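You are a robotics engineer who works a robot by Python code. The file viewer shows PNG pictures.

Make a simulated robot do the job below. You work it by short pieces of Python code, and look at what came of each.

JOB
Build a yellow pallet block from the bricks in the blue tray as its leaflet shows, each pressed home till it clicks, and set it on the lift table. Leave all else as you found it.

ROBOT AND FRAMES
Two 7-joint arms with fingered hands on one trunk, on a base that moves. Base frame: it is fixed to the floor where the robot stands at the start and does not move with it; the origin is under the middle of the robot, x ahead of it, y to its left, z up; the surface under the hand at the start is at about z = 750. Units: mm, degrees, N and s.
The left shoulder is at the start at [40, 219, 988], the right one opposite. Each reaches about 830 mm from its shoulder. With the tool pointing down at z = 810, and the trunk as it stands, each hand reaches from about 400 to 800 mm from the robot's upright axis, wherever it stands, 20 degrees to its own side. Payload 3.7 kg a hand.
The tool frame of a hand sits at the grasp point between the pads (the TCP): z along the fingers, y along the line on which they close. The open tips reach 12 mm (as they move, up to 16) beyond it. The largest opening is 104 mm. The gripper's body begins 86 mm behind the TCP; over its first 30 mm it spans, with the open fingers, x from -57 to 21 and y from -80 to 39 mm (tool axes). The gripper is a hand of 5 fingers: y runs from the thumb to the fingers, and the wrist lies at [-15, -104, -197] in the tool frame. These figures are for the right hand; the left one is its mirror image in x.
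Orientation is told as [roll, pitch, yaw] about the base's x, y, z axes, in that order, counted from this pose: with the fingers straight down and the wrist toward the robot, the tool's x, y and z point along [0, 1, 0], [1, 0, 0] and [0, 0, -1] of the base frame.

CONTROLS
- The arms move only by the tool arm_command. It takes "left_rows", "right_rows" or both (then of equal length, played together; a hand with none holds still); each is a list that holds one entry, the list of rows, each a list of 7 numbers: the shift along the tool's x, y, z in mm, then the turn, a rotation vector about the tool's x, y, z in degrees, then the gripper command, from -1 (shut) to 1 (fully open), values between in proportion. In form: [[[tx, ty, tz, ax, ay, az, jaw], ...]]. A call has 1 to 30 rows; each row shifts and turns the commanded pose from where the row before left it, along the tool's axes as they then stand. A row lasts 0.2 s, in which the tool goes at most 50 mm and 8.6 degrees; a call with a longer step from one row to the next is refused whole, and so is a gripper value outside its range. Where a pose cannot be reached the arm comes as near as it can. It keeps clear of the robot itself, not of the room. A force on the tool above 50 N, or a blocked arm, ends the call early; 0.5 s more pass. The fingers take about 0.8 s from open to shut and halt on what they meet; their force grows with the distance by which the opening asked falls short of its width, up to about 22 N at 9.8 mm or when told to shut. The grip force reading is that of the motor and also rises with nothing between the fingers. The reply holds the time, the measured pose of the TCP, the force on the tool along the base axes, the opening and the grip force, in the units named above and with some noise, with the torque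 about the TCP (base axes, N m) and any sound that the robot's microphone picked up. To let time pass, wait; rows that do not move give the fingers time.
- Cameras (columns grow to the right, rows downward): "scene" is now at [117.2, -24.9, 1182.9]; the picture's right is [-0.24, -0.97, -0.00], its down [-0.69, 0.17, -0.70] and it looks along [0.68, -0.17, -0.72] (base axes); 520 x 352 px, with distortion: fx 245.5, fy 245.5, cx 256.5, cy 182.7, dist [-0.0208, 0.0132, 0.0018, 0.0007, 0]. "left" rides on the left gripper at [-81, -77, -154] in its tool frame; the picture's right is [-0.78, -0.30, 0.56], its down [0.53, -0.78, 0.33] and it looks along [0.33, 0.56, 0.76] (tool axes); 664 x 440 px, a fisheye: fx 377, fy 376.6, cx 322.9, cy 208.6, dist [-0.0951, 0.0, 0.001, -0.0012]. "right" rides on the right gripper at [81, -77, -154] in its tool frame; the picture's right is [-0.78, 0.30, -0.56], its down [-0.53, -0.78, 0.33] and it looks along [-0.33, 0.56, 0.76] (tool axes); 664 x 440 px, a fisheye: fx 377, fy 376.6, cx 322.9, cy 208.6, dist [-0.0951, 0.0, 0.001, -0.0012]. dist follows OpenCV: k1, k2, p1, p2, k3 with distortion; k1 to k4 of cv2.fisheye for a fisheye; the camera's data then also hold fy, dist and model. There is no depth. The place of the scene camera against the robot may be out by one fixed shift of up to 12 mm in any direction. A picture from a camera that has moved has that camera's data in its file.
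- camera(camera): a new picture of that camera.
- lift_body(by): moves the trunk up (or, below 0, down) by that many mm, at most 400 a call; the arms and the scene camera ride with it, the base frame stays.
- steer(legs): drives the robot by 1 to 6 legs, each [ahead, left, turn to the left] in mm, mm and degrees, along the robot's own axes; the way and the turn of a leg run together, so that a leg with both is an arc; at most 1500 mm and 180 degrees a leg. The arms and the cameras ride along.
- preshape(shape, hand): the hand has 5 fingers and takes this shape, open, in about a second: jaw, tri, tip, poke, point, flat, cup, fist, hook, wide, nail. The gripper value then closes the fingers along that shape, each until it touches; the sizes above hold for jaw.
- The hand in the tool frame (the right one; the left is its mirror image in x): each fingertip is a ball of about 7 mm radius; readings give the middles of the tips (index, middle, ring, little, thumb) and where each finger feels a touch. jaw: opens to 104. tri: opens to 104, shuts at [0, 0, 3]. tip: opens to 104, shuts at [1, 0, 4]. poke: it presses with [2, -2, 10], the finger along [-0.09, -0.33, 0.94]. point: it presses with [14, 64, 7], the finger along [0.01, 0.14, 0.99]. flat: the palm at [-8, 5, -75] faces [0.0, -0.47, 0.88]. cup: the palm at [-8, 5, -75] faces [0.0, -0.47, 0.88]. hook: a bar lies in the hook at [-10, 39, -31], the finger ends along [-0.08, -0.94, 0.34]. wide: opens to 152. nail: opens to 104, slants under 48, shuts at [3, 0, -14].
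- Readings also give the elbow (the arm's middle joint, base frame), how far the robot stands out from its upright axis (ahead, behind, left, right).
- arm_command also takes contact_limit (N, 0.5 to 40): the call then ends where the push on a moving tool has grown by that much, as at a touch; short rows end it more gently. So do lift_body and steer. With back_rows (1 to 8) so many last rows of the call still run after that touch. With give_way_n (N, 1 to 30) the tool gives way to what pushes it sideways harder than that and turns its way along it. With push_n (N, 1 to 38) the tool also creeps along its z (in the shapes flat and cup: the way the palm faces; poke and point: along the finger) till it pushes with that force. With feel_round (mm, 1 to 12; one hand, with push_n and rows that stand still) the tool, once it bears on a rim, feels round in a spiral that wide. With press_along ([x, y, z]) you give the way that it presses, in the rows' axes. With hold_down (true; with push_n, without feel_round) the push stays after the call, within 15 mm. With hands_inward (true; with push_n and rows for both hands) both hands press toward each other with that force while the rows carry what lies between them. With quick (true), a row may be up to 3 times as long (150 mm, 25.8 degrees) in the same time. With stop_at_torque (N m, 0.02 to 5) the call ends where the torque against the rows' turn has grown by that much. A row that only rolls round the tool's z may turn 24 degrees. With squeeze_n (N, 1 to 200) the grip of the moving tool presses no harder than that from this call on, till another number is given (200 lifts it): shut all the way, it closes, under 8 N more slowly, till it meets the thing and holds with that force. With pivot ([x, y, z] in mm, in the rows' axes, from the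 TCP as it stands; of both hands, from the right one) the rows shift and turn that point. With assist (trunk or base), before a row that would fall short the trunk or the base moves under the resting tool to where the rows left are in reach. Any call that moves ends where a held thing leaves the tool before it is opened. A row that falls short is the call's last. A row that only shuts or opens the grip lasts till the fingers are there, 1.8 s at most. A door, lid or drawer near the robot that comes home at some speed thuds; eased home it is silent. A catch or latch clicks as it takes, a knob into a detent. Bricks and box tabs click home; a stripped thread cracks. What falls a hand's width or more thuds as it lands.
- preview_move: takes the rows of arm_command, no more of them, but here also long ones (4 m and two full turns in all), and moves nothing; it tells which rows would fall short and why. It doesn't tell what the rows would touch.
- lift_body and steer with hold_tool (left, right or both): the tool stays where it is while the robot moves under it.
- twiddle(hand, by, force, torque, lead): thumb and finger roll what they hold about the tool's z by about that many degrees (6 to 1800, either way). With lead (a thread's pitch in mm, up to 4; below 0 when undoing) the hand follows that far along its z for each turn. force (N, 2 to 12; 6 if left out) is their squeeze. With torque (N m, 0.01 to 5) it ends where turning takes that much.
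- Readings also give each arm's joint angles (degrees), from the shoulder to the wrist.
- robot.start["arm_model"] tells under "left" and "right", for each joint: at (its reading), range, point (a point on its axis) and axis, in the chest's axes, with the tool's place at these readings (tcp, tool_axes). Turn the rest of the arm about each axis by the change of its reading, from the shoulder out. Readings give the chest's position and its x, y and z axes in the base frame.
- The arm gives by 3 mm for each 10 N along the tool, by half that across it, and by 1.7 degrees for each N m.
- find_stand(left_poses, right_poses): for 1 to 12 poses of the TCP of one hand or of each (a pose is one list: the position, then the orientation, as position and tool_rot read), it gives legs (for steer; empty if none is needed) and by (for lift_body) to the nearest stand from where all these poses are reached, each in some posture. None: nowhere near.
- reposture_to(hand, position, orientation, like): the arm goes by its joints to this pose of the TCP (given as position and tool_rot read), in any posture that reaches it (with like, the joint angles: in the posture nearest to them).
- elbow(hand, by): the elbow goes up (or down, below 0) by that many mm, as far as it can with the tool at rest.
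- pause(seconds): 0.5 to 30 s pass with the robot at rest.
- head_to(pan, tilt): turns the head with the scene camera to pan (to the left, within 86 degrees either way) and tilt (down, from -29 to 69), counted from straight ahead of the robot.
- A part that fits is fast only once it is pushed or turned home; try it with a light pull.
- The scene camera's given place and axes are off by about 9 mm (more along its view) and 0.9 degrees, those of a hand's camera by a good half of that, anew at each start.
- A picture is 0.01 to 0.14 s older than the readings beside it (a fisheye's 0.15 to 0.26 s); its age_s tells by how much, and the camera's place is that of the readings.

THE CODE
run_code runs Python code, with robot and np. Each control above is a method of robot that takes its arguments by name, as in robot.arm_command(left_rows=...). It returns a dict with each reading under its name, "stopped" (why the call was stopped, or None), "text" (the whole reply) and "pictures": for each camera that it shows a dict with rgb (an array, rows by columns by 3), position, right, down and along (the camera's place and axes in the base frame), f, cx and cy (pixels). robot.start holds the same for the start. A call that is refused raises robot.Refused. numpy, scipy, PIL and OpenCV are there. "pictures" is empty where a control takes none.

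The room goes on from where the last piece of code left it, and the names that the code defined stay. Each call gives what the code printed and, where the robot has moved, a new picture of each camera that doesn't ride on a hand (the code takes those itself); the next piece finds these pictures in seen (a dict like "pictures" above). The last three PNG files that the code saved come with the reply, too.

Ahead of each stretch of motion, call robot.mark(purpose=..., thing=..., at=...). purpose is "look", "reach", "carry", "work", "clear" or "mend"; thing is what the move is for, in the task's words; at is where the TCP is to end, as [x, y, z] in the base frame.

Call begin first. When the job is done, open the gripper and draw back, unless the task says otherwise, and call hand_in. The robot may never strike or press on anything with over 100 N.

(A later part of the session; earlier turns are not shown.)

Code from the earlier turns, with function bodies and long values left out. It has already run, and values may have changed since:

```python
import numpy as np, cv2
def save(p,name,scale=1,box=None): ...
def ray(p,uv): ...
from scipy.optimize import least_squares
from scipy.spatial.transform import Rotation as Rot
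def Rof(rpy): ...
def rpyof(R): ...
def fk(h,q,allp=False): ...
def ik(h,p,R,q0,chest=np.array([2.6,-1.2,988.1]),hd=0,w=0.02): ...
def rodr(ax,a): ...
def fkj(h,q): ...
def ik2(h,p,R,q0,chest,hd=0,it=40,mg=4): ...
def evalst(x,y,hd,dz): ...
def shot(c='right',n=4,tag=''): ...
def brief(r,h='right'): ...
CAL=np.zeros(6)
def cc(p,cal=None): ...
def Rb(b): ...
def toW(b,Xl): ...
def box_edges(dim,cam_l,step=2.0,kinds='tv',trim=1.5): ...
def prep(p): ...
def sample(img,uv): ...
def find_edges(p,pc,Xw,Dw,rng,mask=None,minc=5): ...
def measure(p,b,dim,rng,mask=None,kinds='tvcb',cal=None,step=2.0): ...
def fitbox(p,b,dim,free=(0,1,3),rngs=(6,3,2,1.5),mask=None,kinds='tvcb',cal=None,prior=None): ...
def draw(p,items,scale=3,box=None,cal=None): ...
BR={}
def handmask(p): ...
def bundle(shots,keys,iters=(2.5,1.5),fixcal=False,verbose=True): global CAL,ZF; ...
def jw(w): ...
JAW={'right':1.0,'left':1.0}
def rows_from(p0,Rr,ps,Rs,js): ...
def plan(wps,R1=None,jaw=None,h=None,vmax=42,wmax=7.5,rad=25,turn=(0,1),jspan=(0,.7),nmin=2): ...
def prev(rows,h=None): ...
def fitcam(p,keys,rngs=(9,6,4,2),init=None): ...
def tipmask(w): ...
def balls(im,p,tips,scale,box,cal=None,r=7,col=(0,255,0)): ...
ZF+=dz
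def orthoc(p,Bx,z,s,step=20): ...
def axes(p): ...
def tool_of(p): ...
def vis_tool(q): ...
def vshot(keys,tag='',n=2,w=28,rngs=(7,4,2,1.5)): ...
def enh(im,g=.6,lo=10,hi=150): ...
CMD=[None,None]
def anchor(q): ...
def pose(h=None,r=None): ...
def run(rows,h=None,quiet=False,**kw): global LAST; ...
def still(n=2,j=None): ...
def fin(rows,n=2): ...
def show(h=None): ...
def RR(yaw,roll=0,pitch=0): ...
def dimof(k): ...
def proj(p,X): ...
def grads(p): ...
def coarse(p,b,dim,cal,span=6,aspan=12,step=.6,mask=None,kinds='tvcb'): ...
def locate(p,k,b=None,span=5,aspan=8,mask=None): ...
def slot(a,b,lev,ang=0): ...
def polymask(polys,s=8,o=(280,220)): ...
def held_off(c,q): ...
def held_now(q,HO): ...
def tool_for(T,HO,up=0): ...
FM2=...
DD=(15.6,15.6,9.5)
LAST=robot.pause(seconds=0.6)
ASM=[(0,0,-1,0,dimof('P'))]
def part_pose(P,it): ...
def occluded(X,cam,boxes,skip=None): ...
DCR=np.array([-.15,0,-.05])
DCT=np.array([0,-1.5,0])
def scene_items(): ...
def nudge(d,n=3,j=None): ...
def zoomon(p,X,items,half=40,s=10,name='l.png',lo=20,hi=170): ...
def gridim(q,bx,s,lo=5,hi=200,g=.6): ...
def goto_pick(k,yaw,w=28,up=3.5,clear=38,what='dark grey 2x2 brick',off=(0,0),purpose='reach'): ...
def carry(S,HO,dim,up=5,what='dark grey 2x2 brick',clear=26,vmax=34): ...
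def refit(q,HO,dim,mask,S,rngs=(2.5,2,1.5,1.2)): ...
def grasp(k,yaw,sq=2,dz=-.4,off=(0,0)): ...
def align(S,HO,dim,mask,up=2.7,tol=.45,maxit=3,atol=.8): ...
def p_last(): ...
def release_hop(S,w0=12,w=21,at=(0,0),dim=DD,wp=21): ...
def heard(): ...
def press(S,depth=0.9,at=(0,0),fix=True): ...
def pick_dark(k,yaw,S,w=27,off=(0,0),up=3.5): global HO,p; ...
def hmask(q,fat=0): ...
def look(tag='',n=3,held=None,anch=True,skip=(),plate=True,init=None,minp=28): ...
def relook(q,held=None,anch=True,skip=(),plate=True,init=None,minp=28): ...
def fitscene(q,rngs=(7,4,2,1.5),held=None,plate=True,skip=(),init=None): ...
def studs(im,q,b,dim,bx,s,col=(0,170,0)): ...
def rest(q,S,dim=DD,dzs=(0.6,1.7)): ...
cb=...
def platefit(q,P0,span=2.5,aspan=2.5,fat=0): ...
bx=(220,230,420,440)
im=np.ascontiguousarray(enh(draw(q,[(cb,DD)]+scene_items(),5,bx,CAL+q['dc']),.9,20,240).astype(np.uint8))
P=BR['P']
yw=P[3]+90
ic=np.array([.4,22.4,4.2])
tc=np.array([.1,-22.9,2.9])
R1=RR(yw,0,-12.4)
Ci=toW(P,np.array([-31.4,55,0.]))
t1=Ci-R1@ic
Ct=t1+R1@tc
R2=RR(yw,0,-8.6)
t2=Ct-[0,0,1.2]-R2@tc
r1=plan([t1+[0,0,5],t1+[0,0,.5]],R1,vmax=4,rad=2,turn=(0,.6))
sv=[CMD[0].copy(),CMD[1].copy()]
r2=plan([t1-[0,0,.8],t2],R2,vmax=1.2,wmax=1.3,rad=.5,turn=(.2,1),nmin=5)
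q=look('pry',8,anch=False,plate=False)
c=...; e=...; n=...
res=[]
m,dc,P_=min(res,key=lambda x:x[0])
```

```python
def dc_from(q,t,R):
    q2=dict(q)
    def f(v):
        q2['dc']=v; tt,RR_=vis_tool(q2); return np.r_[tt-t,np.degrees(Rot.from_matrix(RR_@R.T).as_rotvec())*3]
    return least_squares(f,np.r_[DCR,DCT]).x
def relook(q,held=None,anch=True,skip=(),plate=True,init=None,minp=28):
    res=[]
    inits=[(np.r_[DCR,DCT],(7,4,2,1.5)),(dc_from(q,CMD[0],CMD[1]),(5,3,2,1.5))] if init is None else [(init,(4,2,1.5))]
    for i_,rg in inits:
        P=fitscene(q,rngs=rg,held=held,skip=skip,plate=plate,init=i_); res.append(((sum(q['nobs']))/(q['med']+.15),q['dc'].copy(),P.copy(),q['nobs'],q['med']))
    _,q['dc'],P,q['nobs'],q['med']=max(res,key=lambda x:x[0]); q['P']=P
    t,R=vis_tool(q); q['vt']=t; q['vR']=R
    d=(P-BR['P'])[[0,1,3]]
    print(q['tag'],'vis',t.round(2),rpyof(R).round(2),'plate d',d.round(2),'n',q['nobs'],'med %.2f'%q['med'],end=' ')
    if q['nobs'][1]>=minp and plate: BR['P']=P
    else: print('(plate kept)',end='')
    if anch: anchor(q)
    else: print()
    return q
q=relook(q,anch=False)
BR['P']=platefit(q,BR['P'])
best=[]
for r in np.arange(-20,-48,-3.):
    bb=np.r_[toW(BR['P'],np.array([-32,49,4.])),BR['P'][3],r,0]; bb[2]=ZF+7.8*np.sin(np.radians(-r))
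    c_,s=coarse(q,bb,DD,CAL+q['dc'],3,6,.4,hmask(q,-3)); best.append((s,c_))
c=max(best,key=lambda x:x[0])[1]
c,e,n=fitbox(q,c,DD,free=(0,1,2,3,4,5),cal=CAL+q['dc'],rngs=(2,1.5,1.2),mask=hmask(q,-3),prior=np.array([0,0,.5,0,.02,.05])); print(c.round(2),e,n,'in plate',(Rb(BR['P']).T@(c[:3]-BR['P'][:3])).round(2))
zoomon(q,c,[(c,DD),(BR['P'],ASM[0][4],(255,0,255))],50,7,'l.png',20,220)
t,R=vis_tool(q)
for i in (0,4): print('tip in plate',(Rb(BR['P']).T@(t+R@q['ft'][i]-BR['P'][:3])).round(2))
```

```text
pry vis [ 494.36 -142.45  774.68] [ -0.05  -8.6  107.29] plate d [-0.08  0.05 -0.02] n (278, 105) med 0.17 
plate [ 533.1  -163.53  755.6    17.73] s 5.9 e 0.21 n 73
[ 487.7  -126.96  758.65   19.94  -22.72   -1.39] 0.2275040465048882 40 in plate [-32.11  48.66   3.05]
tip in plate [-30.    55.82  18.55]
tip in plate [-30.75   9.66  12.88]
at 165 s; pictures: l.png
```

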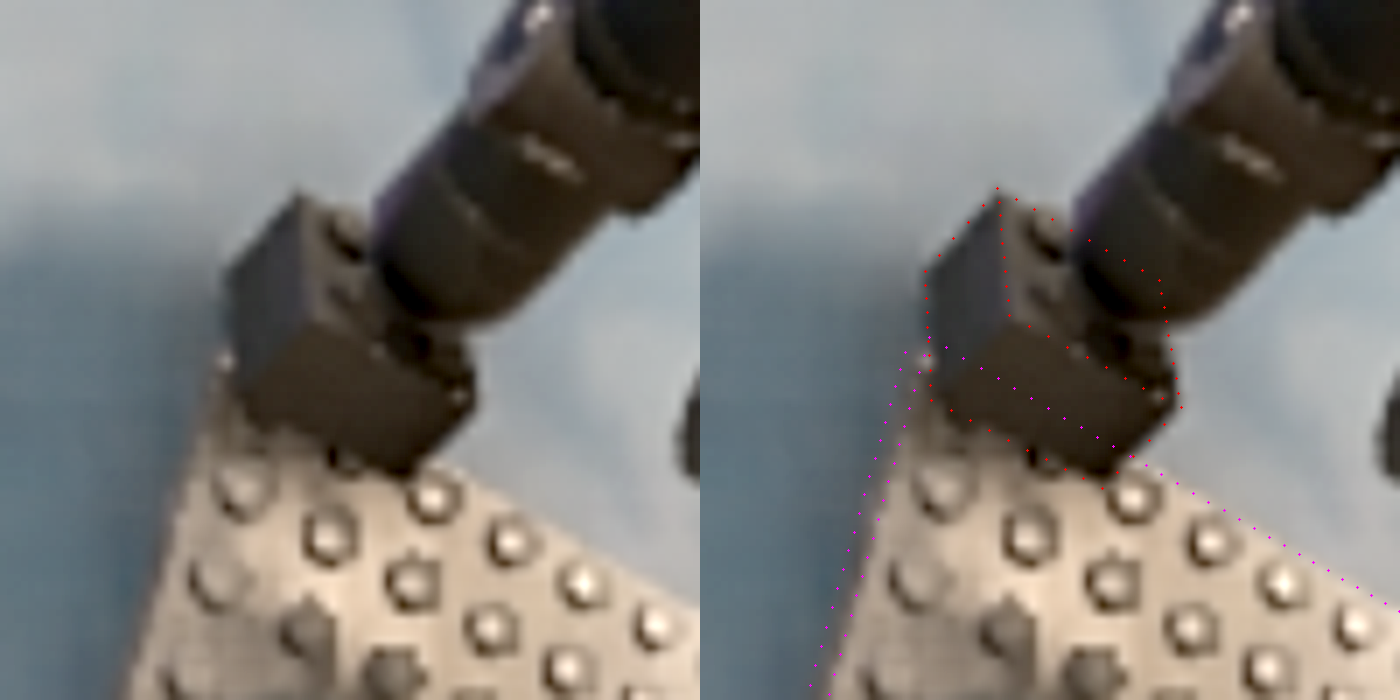

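```python
anchor(q); cb=c.copy()
R=RR(18.5,-22,-2.5)
M=toW(cb,np.array([0,.5,8.0])); tp=M-R@np.array([.5,-.5,3.6]); print(tp)
robot.mark(purpose='mend',thing='dark grey 2x2 brick',at=[round(x) for x in tp])
c0=CMD[0].copy(); up=-R[:,2]
rows=fin(plan([c0+[0,0,20],tp+up*19,tp+up*5],R,jw(27),rad=5,turn=(.13,.85),jspan=(.3,.7),wmax=8.5,vmax=10),4)
print(len(rows)); prev(rows); run(rows)
q=look('over',8)
c,e,n=fitbox(q,cb,DD,free=(0,1,2,3,4,5),cal=CAL+q['dc'],rngs=(3,2,1.5,1.2),mask=hmask(q,-3),prior=np.array([0,0,.5,0,.02,.05])); print(c.round(2),e,n,'in plate',(Rb(BR['P']).T@(c[:3]-BR['P'][:3])).round(2),held_off(c,q))
zoomon(q,c,[(c,DD),(BR['P'],ASM[0][4],(255,0,255))],50,7,'l.png',20,200)
```

```text
vis-cmd [ 0.57 -0.78  0.74] [ 0.01 -0.04 -0.22]
[ 486.37232584 -122.72953607  769.37929844]
23
preview: every row is in reach
right fingertips at the last pose, as now bent (base frame): [[508.0, -111.0, 770.0], [477.0, -110.0, 819.0], [477.0, -123.0, 833.0], [478.0, -131.0, 843.0], [464.0, -126.0, 769.0]]
t 169.9 p [484.9, -116.5, 771.3] [-21.7, -2.0, 18.7] F [0.1, 0.3, -0.8] T [0.02, 0.01, -0.01] w 27.3 g 0.0 idx [-0.8, 20.7, 4.0] th [0.3, -21.7, 2.5]   {'mean force': [-0.26, 0.18, -0.19]}
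over vis [ 484.44 -121.23  773.68] [-21.73  -1.83  18.67] plate d [-0.45  0.51 -0.64] n (519, 27) med 0.36 (plate kept)  vis-cmd [-1.15 -0.22 -0.33] [0.04 0.72 0.17]
[ 488.   -127.27  758.65   20.44  -24.63   -0.68] 0.12361430593585976 46 in plate [-31.92  48.28   3.05] (array([-0.78323413,  0.95748923, 16.541648  ]), np.float64(1.7730515216833886))
at 170 s; pictures: scene, l.png
```

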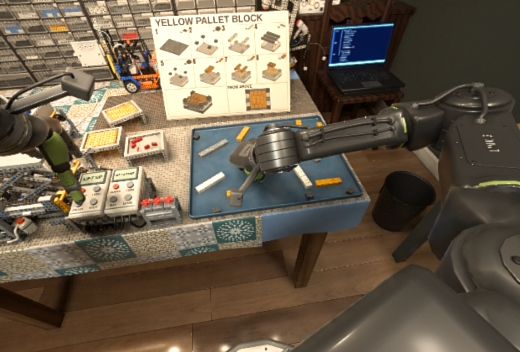

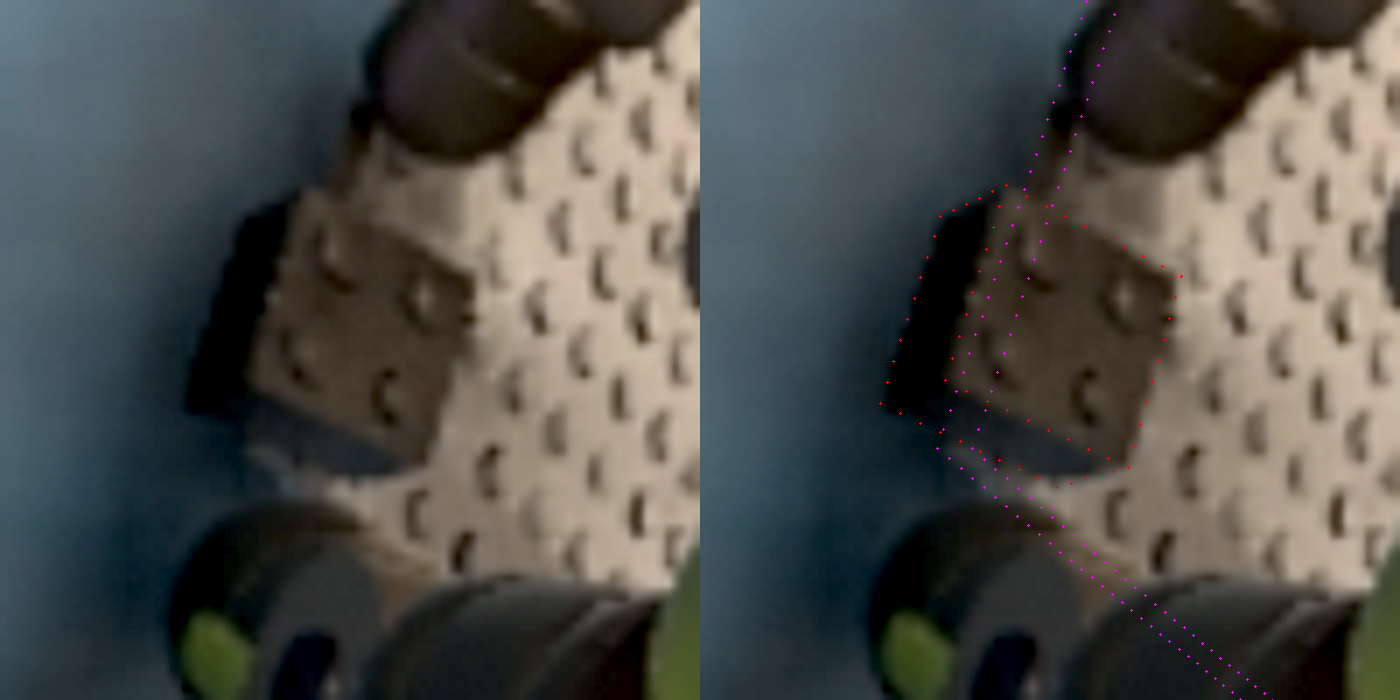

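```python
cb=c.copy(); j=JAW['right']
run([[-.5,.8,2.2,0,0,0,j],[-.3,.6,2.,0,0,0,j],[0,0,1.,0,0,0,j]]+still(3))
q=look('low',8,anch=False,plate=False)
c,e,n=fitbox(q,cb,DD,free=(0,1,3),cal=CAL+q['dc'],rngs=(2,1.5,1.2),mask=hmask(q,-3)); ho=held_off(c,q); print(c.round(2),e,n,ho)
if abs(ho[0][0])<1.1 and abs(ho[0][1]+.5)<1.5 and ho[0][2]<12:
    run(still(4,-1),squeeze_n=2)
    q=look('g',8,anch=False,plate=False)
    c,e,n=fitbox(q,cb,DD,free=(0,1,3),cal=CAL+q['dc'],rngs=(2,1.5,1.2),mask=FM2); print(c.round(2),e,n, held_off(c,q))
zoomon(q,c,[(c,DD),(BR['P'],ASM[0][4],(255,0,255))],50,7,'l.png',20,200)
```

```text
t 171.2 p [487.5, -118.5, 766.8] [-21.7, -2.0, 18.7] F [-0.4, -0.4, 1.2] T [0.03, 0.01, -0.01] w 27.8 g 0.1 idx [1.6, 21.3, 4.1] th [0.3, -21.7, 2.5]   {'mean force': [-0.17, 0.32, 0.41]}
low vis [ 486.42 -123.38  769.03] [-21.72  -1.81  18.63] plate d [ 0.  0. -0.] n (505, 21) med 0.36 (plate kept)
[ 488.02 -127.4   758.65   21.12  -24.63   -0.68] 0.16398306612612867 41 (array([-0.16393635, -0.10335345, 11.24685893]), np.float64(2.4814885319113245))
t 172.9 p [487.5, -118.4, 766.9] [-21.7, -2.0, 18.7] F [-0.9, 1.0, 1.9] T [0.01, 0.0, -0.02] w 0.0 g 2.0 idx [2.1, 5.1, 4.5] th [0.5, -13.2, 4.0]   {'mean force': [0.24, 0.28, 0.71]}
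g vis [ 486.64 -123.28  769.19] [-21.74  -1.83  18.66] plate d [-0.  0.  0.] n (561, 28) med 0.32 (plate kept)
[ 488.21 -126.    758.65   30.78  -24.63   -0.68] 0.2698294298392725 18 (array([ 1.05538391,  0.27993004, 10.94519557]), np.float64(12.119569329033741))
at 173 s; pictures: scene, l.png
```

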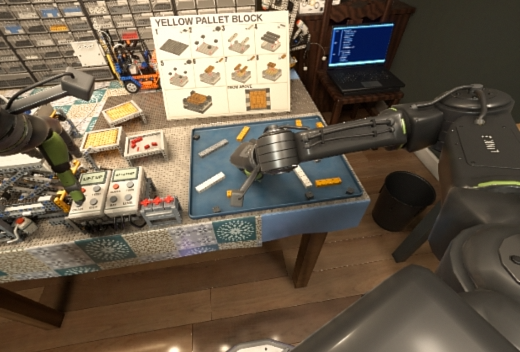

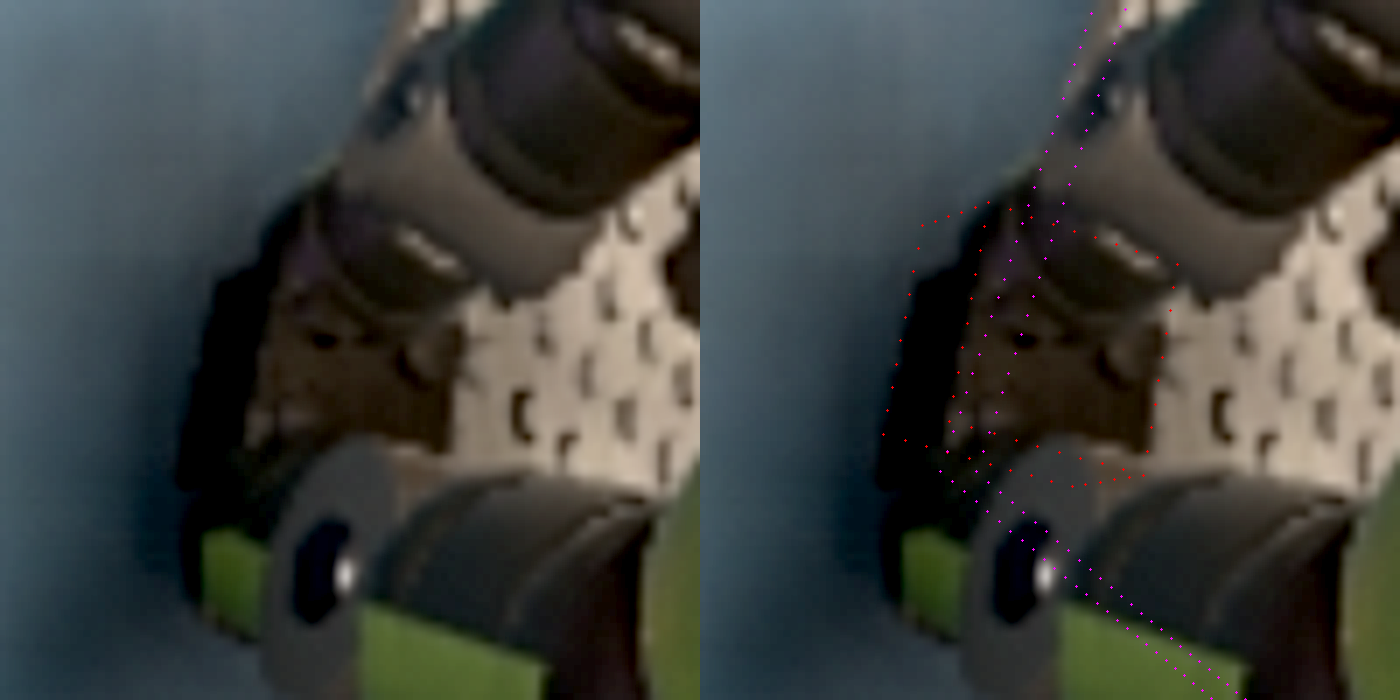

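```python
anchor(q)
HO=(np.array([.3,-3.6,11.6]),11.)
S=(-32,40,0,0)
T=slot(*S); tp,Rt=tool_for(T,HO,6)
robot.mark(purpose='carry',thing='dark grey 2x2 brick',at=[round(x) for x in tool_for(T,HO,0)[0]])
c0=CMD[0].copy()
rows=fin(plan([c0+[0,0,14],tp+[0,0,5],tp],Rt,rad=4,turn=(.25,.85),vmax=6,wmax=6),4)
prev(rows); run(rows)
q=look('hover',10,(HO,DD))
hb=held_now(q,HO); mk=hmask(q,-3)
c_,s=coarse(q,hb,DD,CAL+q['dc'],3,10,.3,mk); print(c_.round(2),s)
c,e,n=fitbox(q,np.r_[c_,0,0],DD,free=(0,1,2,3,4,5),cal=CAL+q['dc'],rngs=(2,1.5,1.2),mask=mk,prior=np.array([0,0,.5,0,.05,.1])); print(c.round(2),e,n,held_off(c,q))
zoomon(q,c,[(c,DD),(BR['P'],ASM[0][4],(255,0,255))],45,8,'l.png',10,170)
```

```text
vis-cmd [-0.12 -0.02 -0.01] [-0.01 -0.01 -0.01]
preview: every row is in reach
right fingertips at the last pose, as now bent (base frame): [[500.0, -128.0, 771.0], [492.0, -140.0, 826.0], [490.0, -156.0, 833.0], [491.0, -168.0, 840.0], [481.0, -133.0, 771.0]]
t 175.6 p [495.1, -130.2, 774.8] [0.4, -0.4, 6.8] F [-1.1, 0.2, -0.2] T [0.0, 0.0, 0.02] w 0.0 g 1.7 idx [2.1, 5.1, 4.5] th [0.5, -13.2, 4.0]   {'mean force': [-0.26, 0.14, 0.05], 'touch': [[2.2, 3.6, 4.6], None, None, None, [0.5, -11.2, 3.8]]}
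hover vis [ 494.09 -135.42  775.7 ] [ 0.3  -0.23  6.77] plate d [-0.13 -0.02 -0.32] n (421, 61) med 0.17   vis-cmd [ 0.03 -0.37 -0.69] [ 0.32 -0.2   0.04]
[ 490.21 -135.18  764.09   12.18] 4.750918317087793
[ 490.28 -135.64  764.15   13.12   -2.47   -0.24] 0.20302683643705324 23 (array([ 0.16908795, -3.85104334, 11.53553758]), np.float64(6.349862076999702))
at 176 s; pictures: scene, l.png
```

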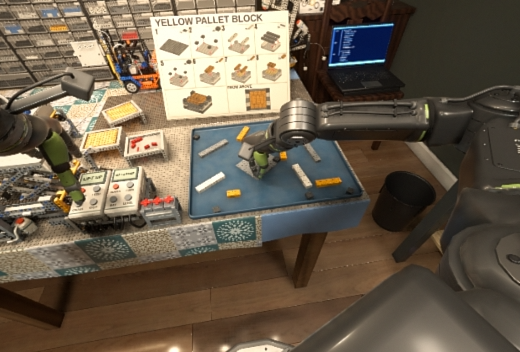

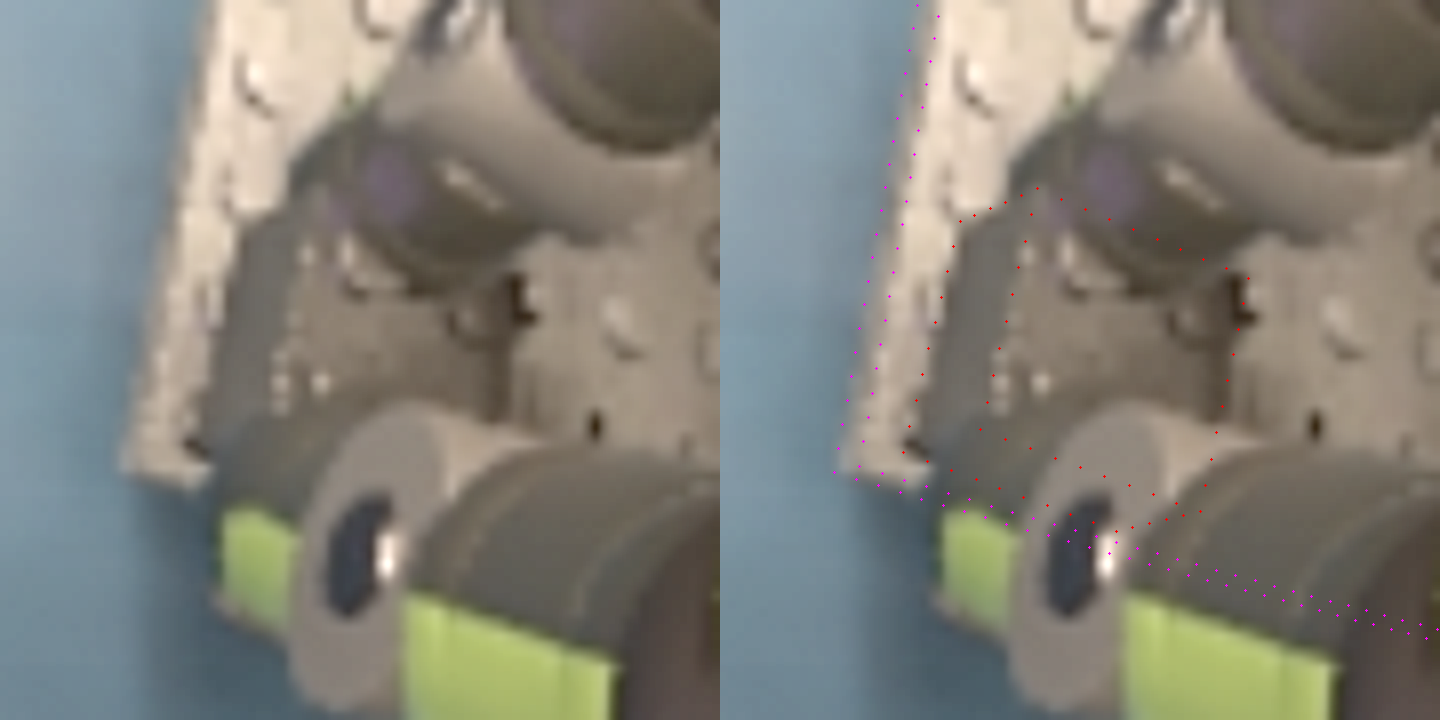

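```python
HO=(np.array([.3,-3.85,11.55]),5.6)
BR['P']=platefit(q,BR['P'],1,1)
T=slot(*S); tp,Rt=tool_for(T,HO,2.8)
run(fin(plan([tp],Rt,vmax=2,wmax=2.5,nmin=2),4))
q=look('al',10,(HO,DD)); BR['P']=platefit(q,BR['P'],1,1)
def herr(q,HO,S):
    T=slot(*S); d=held_now(q,HO)-T; d[:3]=Rb(BR['P']).T@d[:3]; d[3]=(d[3]+45)%90-45; return d
print('err',herr(q,HO,S).round(2))
hb=held_now(q,HO)
def view(q,X,items,half=45,s=9,name='l.png',lo=10,hi=190,st=()):
    u=proj(cc(q,CAL+q['dc']),np.array(X[:3])+[0,0,5]).round().astype(int); bx=(u[0]-half,u[1]-half,u[0]+half,u[1]+half)
    a=enh(draw(q,[],s,bx),.7,lo,hi); b_=np.ascontiguousarray(enh(draw(q,items,s,bx,CAL+q['dc']),.7,lo,hi).astype(np.uint8))
    for bb,dd in st: studs(b_,q,bb,dd,bx,s)
    save(np.concatenate([a,b_],1),name)
view(q,hb,[(hb,DD),(BR['P'],ASM[0][4],(255,0,255))],st=[(BR['P'],ASM[0][4])])
```

```text
plate [ 532.98 -163.55  755.6    17.43] s 5.2 e 0.16 n 63
t 177.1 p [495.5, -130.5, 772.9] [0.0, -0.2, 11.7] F [-0.6, 0.2, 0.4] T [0.0, 0.0, -0.05] w 0.0 g 2.2 idx [2.1, 5.1, 4.5] th [0.5, -13.2, 4.0]   {'mean force': [0.05, 0.02, -0.11], 'touch': [[1.6, 4.5, 3.8], None, None, None, [0.0, -12.2, 4.5]]}
al vis [ 495.17 -134.65  773.51] [-0.11 -0.08 11.76] plate d [-0.15 -0.04 -0.01] n (405, 55) med 0.16   vis-cmd [ 0.87 -0.17  0.36] [-0.09 -0.1  -0.06]
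plate [ 532.83 -163.58  755.6    17.41] s 4.6 e 0.09 n 56
err [ 0.93 -0.47  3.15 -0.05]
at 177 s; pictures: scene, l.png
```

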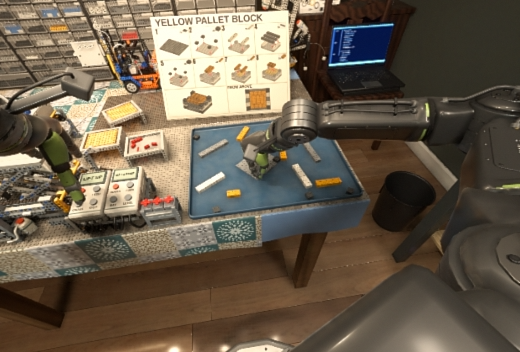

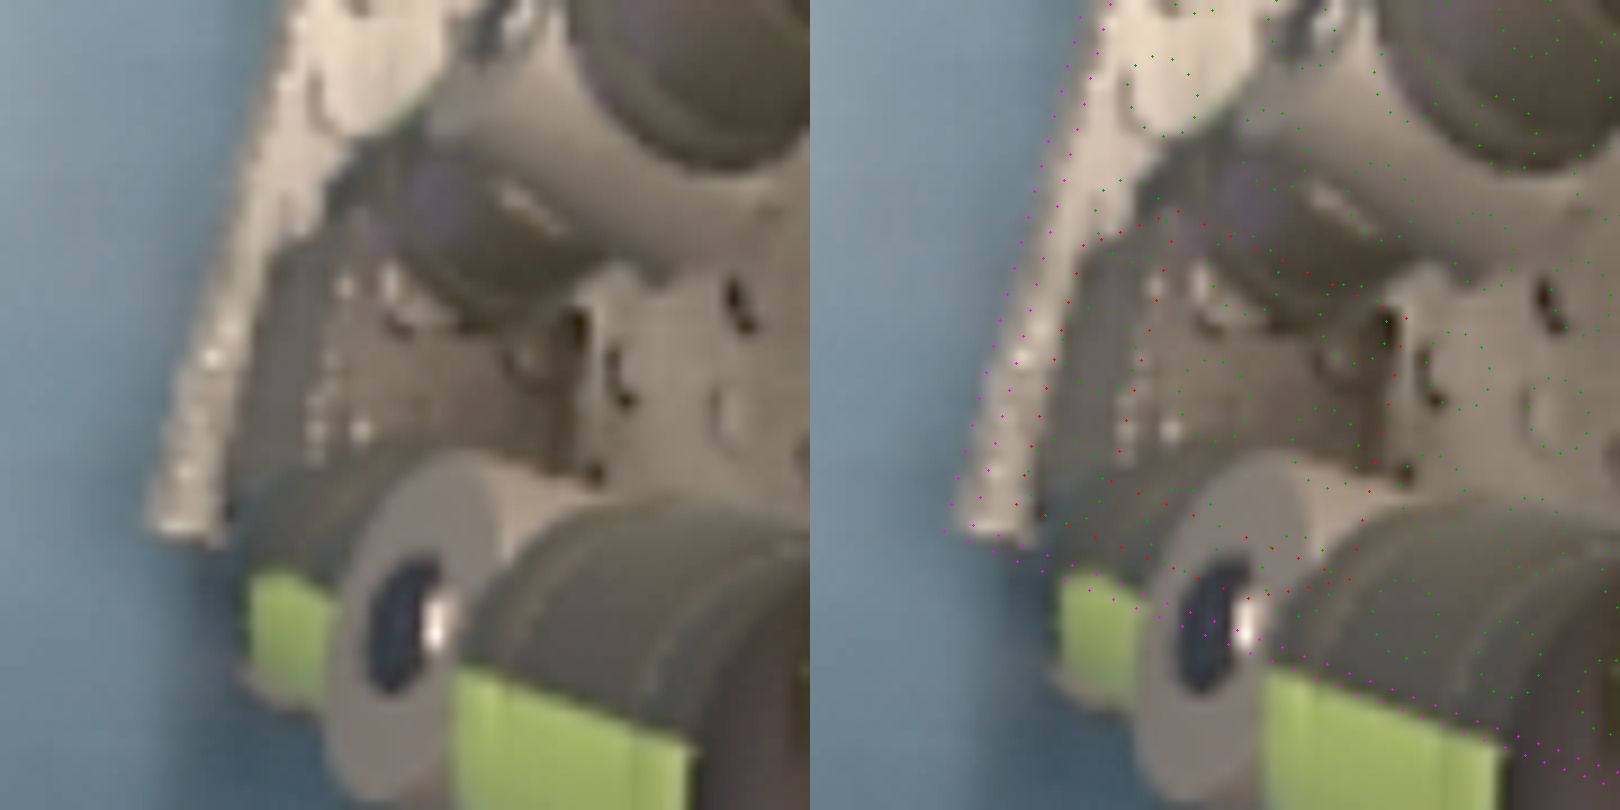

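```python
Rp=Rb(BR['P'])
run([nudge(Rp@[-.9,.5,-.9],0)[0],nudge([0,0,-1.1],0)[0]]+still(4))
q=look('al',10,(HO,DD)); BR['P']=platefit(q,BR['P'],1,1)
print('err',herr(q,HO,S).round(2))
hb=held_now(q,HO)
view(q,hb,[(hb,DD),(BR['P'],ASM[0][4],(255,0,255))],st=[(BR['P'],ASM[0][4])])
```

```text
t 178.4 p [495.1, -130.7, 770.8] [0.0, -0.2, 11.7] F [-0.7, 0.2, 0.0] T [0.03, -0.01, -0.02] w 0.0 g 1.6 idx [2.1, 5.1, 4.5] th [0.5, -13.2, 4.0]   {'mean force': [0.05, -0.17, 0.5], 'touch': [[2.0, 4.3, 5.2], None, None, None, [0.5, -12.2, 3.8]]}
al vis [ 493.79 -134.39  772.13] [-0.1  -0.09 11.74] plate d [0.09 0.03 0.13] n (402, 47) med 0.17   vis-cmd [-0.37  0.05  0.62] [ 0.01 -0.01 -0.03]
plate [ 532.34 -163.29  755.6    16.66] s 4.5 e 0.25 n 46
err [-0.44 -0.65  1.78  0.68]
at 178 s; pictures: scene, l.png
```

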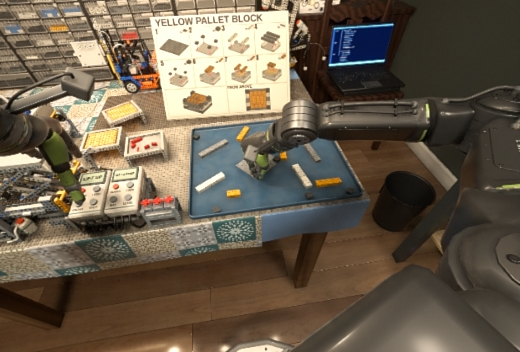

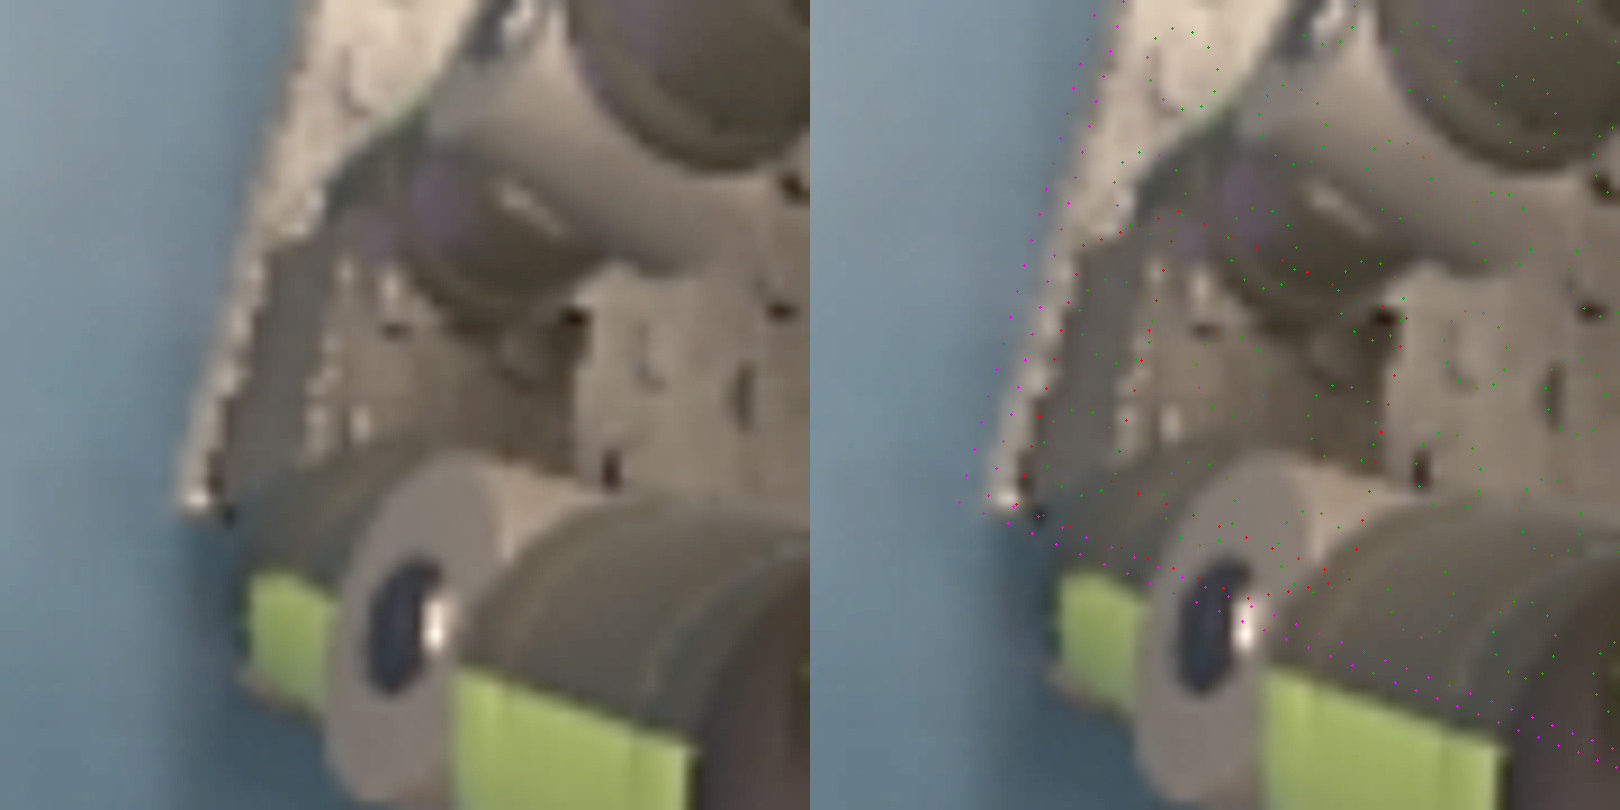

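```python
BR['P']=np.array([532.85,-163.57,ZF,17.45]); print('err',herr(q,HO,S).round(2))
run([nudge([0,0,-1.5],0)[0]]+still(4))
q=look('al',10,(HO,DD),anch=False)
print('err',herr(q,HO,S).round(2))
hb=held_now(q,HO)
view(q,hb,[(hb,DD),(BR['P'],ASM[0][4],(255,0,255))],st=[(BR['P'],ASM[0][4])])
```

```text
err [-0.3   0.2   1.78 -0.11]
t 179.5 p [495.2, -130.9, 770.4] [0.0, -0.3, 11.7] F [-0.5, -0.3, 2.1] T [0.01, -0.03, -0.01] w 0.0 g 2.1 idx [2.1, 5.1, 4.5] th [0.2, -15.4, 4.0]   {'mean force': [0.01, -0.12, 2.15], 'touch': [[2.3, 3.3, 5.1], None, None, None, [0.1, -12.4, 4.1]]}
al vis [ 493.94 -134.5   771.73] [-0.1  -0.17 11.76] plate d [0.1  0.01 0.16] n (391, 47) med 0.18 
err [-0.16  0.17  1.37 -0.24]
at 180 s; pictures: scene, l.png
```

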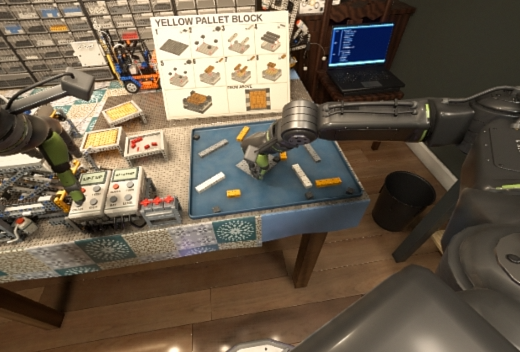

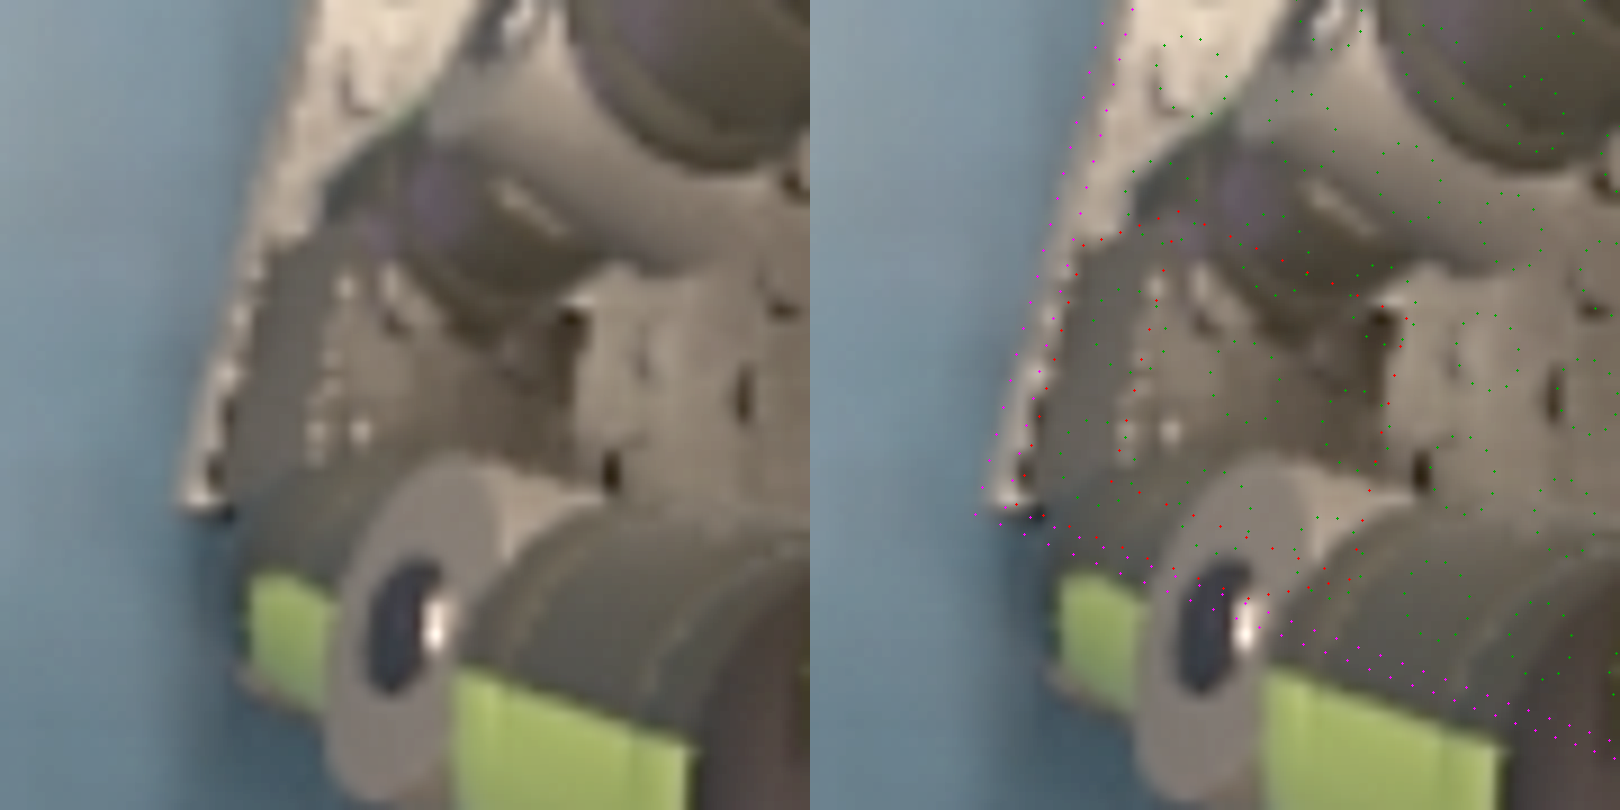

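```python
robot.mark(purpose='clear',thing='dark grey 2x2 brick',at=[491,-135,772])
run([[0,0,-1.0,0,0,0,-1],[0,-2.2,0,0,0,0,jw(4.5)]]+still(4,jw(4.5)))
q=look('ease',10,(HO,DD),anch=False)
T=slot(*S); mk=hmask(q,-3)
c_,s=coarse(q,T+[0,0,1.3,0],DD,CAL+q['dc'],3,8,.3,mk)
c,e,n=fitbox(q,c_,DD,cal=CAL+q['dc'],rngs=(1.5,1.2),mask=mk); d=c-T; d[:3]=Rb(T).T@d[:3]; print('rest',d.round(2),round(e,2),n,held_off(c,q))
view(q,c,[(c,DD),(BR['P'],ASM[0][4],(255,0,255))],st=[(BR['P'],ASM[0][4])])
```

```text
t 181.2 p [493.1, -131.6, 770.6] [0.0, -0.2, 11.7] F [0.8, 0.3, 1.7] T [-0.02, -0.04, 0.02] w 7.4 g 0.8 idx [1.0, 11.7, 3.6] th [-0.1, -12.0, 3.0]   {'mean force': [-0.03, -0.09, 1.07]}
ease vis [ 491.89 -135.31  772.22] [-0.11 -0.13 11.74] plate d [-0.17 -0.02 -0.22] n (400, 47) med 0.17 
rest [ 2.05 -0.35  1.3  -3.5 ] 0.31 23 (array([ 0.53525693,  0.54477376, 12.12024749]), np.float64(2.152469162335228))
at 181 s; pictures: scene, l.png
```

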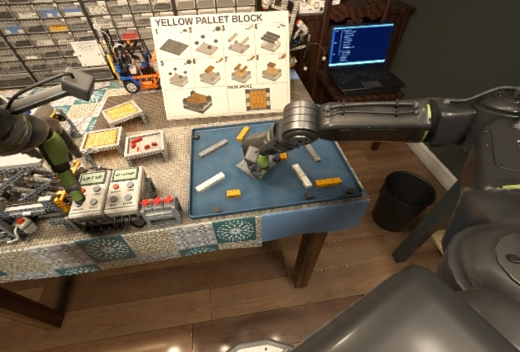

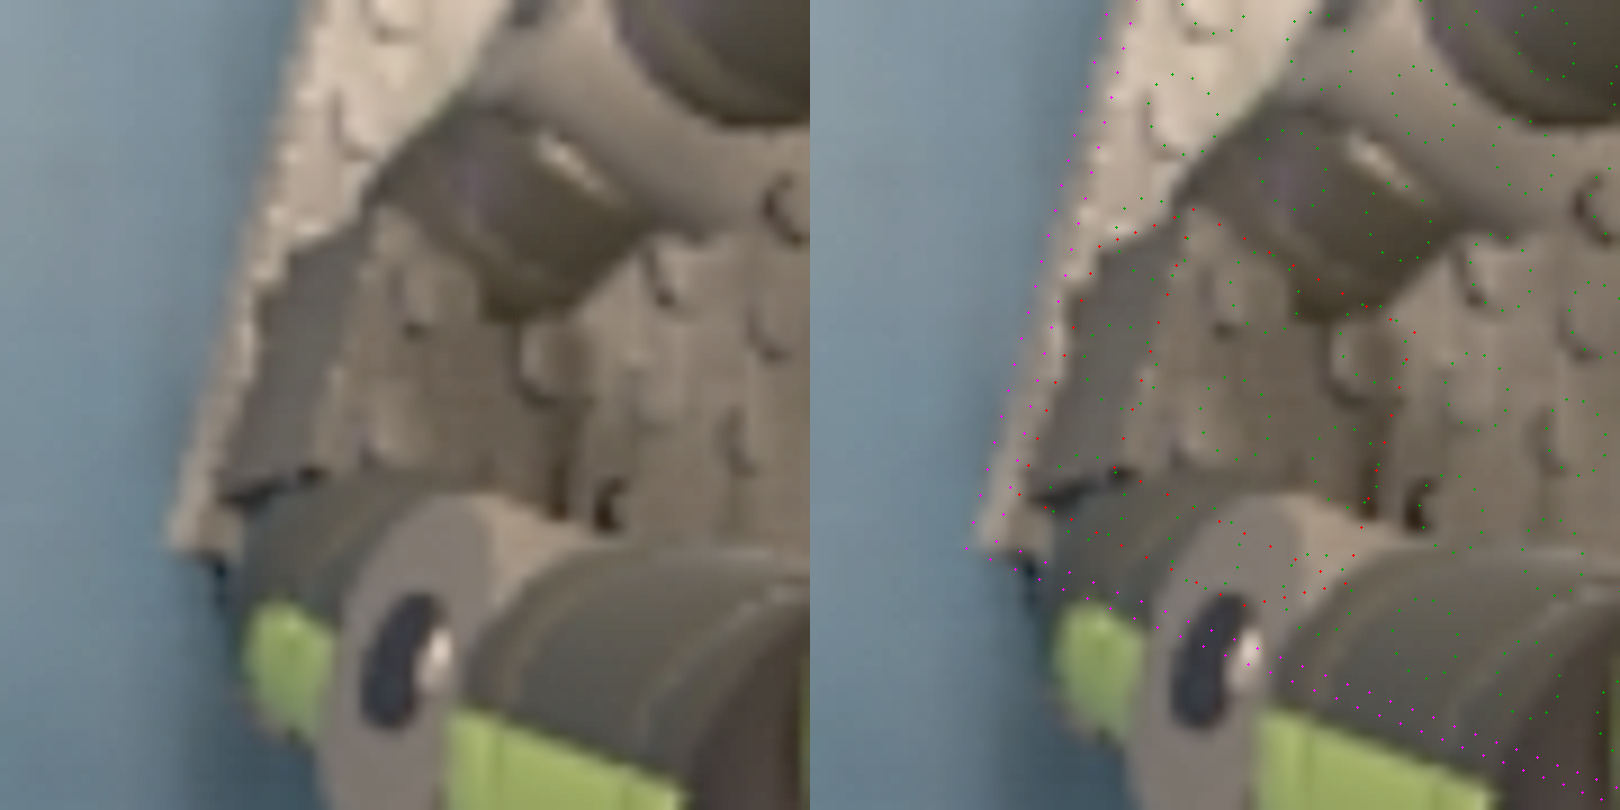

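```python
HO=held_off(c,q); HO=(np.array([.5,.4,11.9]),2.4)
print(herr(q,HO,S).round(2))
robot.mark(purpose='carry',thing='dark grey 2x2 brick',at=[490,-136,772])
run([nudge([0,0,1.5],0)[0]]+still(1),quiet=True)
CMD[0][2]=q['vt'][2]+.7; CMD[0][:2]=q['vt'][:2]; CMD[1]=q['vR'].copy()
tp,Rt=tool_for(slot(*S),HO,2.4)
run(fin(plan([tp],Rt,vmax=1.5,wmax=2,nmin=2),4))
q=look('al',10,(HO,DD))
hb=held_now(q,HO); c,e,n=fitbox(q,hb,DD,cal=CAL+q['dc'],rngs=(1.5,1.2),mask=hmask(q,-3)); d=c-slot(*S); d[:3]=Rb(T).T@d[:3]; print('err',herr(q,HO,S).round(2),'fit',d.round(2),round(e,2),n,held_off(c,q))
view(q,c,[(c,DD),(BR['P'],ASM[0][4],(255,0,255))],st=[(BR['P'],ASM[0][4])])
```

```text
[ 1.9  -0.37  1.52 -3.25]
t 183.3 p [491.4, -131.2, 770.6] [0.0, 0.0, 14.8] F [0.0, 0.9, 0.3] T [0.04, 0.01, 0.03] w 6.1 g 2.1 idx [1.5, 9.6, 3.7] th [0.1, -11.9, 2.5]   {'mean force': [-0.17, 0.13, 0.14], 'touch': [[0.3, 7.5, 4.3], None, None, None, [0.1, -8.3, 3.3]]}
al vis [ 489.69 -135.36  773.01] [-0.19  0.2  14.76] plate d [-1.05  0.29  0.74] n (410, 45) med 0.16   vis-cmd [-0.34  0.2  -0.09] [-0.23  0.14 -0.23]
err [ 1.13  0.07  2.3  -0.97] fit [ 1.56 -0.2   2.3   0.01] 0.21 23 (array([ 0.2394841 ,  0.84526334, 11.89933354]), np.float64(3.379125624024656))
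at 183 s; pictures: scene, l.png
```

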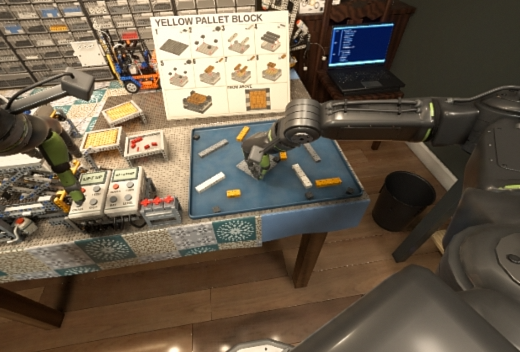

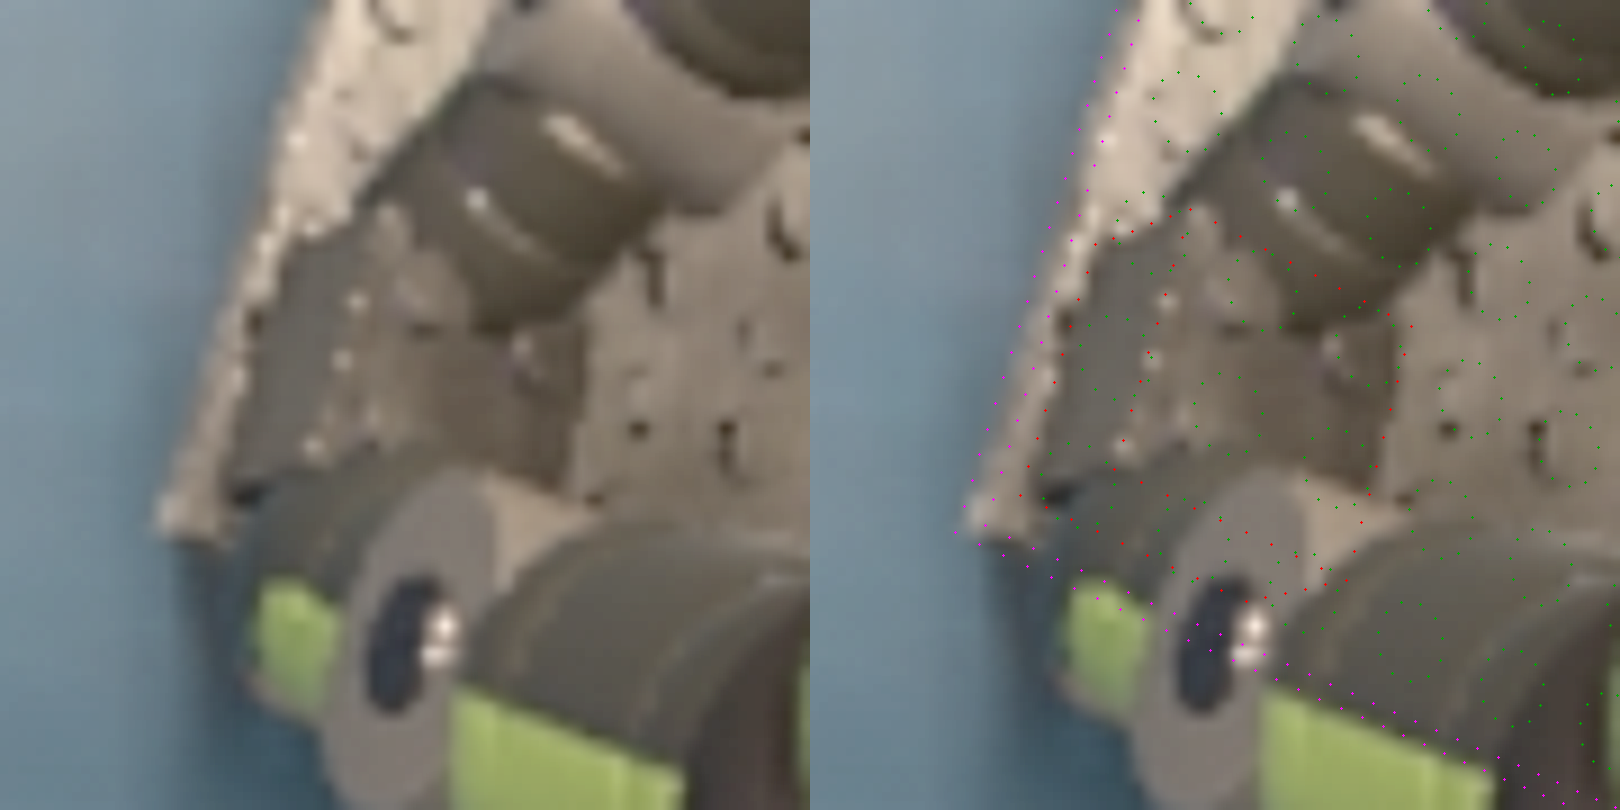

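```python
HO=(np.array([.35,.5,11.9]),3.)
e_=herr(q,HO,S); Rp=Rb(BR['P'])
run([nudge(Rp@[-e_[0],-e_[1],-.3],0)[0]]+still(4),quiet=True)
q=look('al',10,(HO,DD)); e_=herr(q,HO,S); print('err',e_.round(2),LAST['right_mean force'])
if np.hypot(*e_[:2])<.6:
    q,c=release_hop(S)
    view(q,c,[(c,DD),(BR['P'],ASM[0][4],(255,0,255))],st=[(BR['P'],ASM[0][4])])
```

```text
al vis [ 488.19 -136.14  772.61] [-0.18  0.2  14.75] plate d [ 0.11 -0.05  0.15] n (406, 46) med 0.16   vis-cmd [-0.31 -0.48 -0.09] [ 0.01 -0.   -0.01]
err [-0.43 -0.2   1.91 -0.52] [-0.04, 0.14, 0.29]
t 187.2 p [473.7, -136.5, 783.7] [0.0, 0.1, 14.7] F [-0.5, 0.4, 0.6] T [0.03, 0.02, 0.0] w 18.7 g 0.0 idx [0.2, 17.0, 3.7] th [-0.4, -18.5, 3.2]   {'mean force': [0.12, 0.13, -0.17]}
hop vis [ 472.2  -140.37  784.25] [-0.18  0.19 14.76] plate d [-0.05  0.05 -0.06] n (437, 78) med 0.15   vis-cmd [ 0.22  0.48 -1.01] [ 0.   -0.    0.01]
  rest [-0.42  0.77  0.6   6.15] 0.23 41
  rest [-0.98  1.36  1.7   6.45] 0.23 41
at 187 s; pictures: scene, l.png
```

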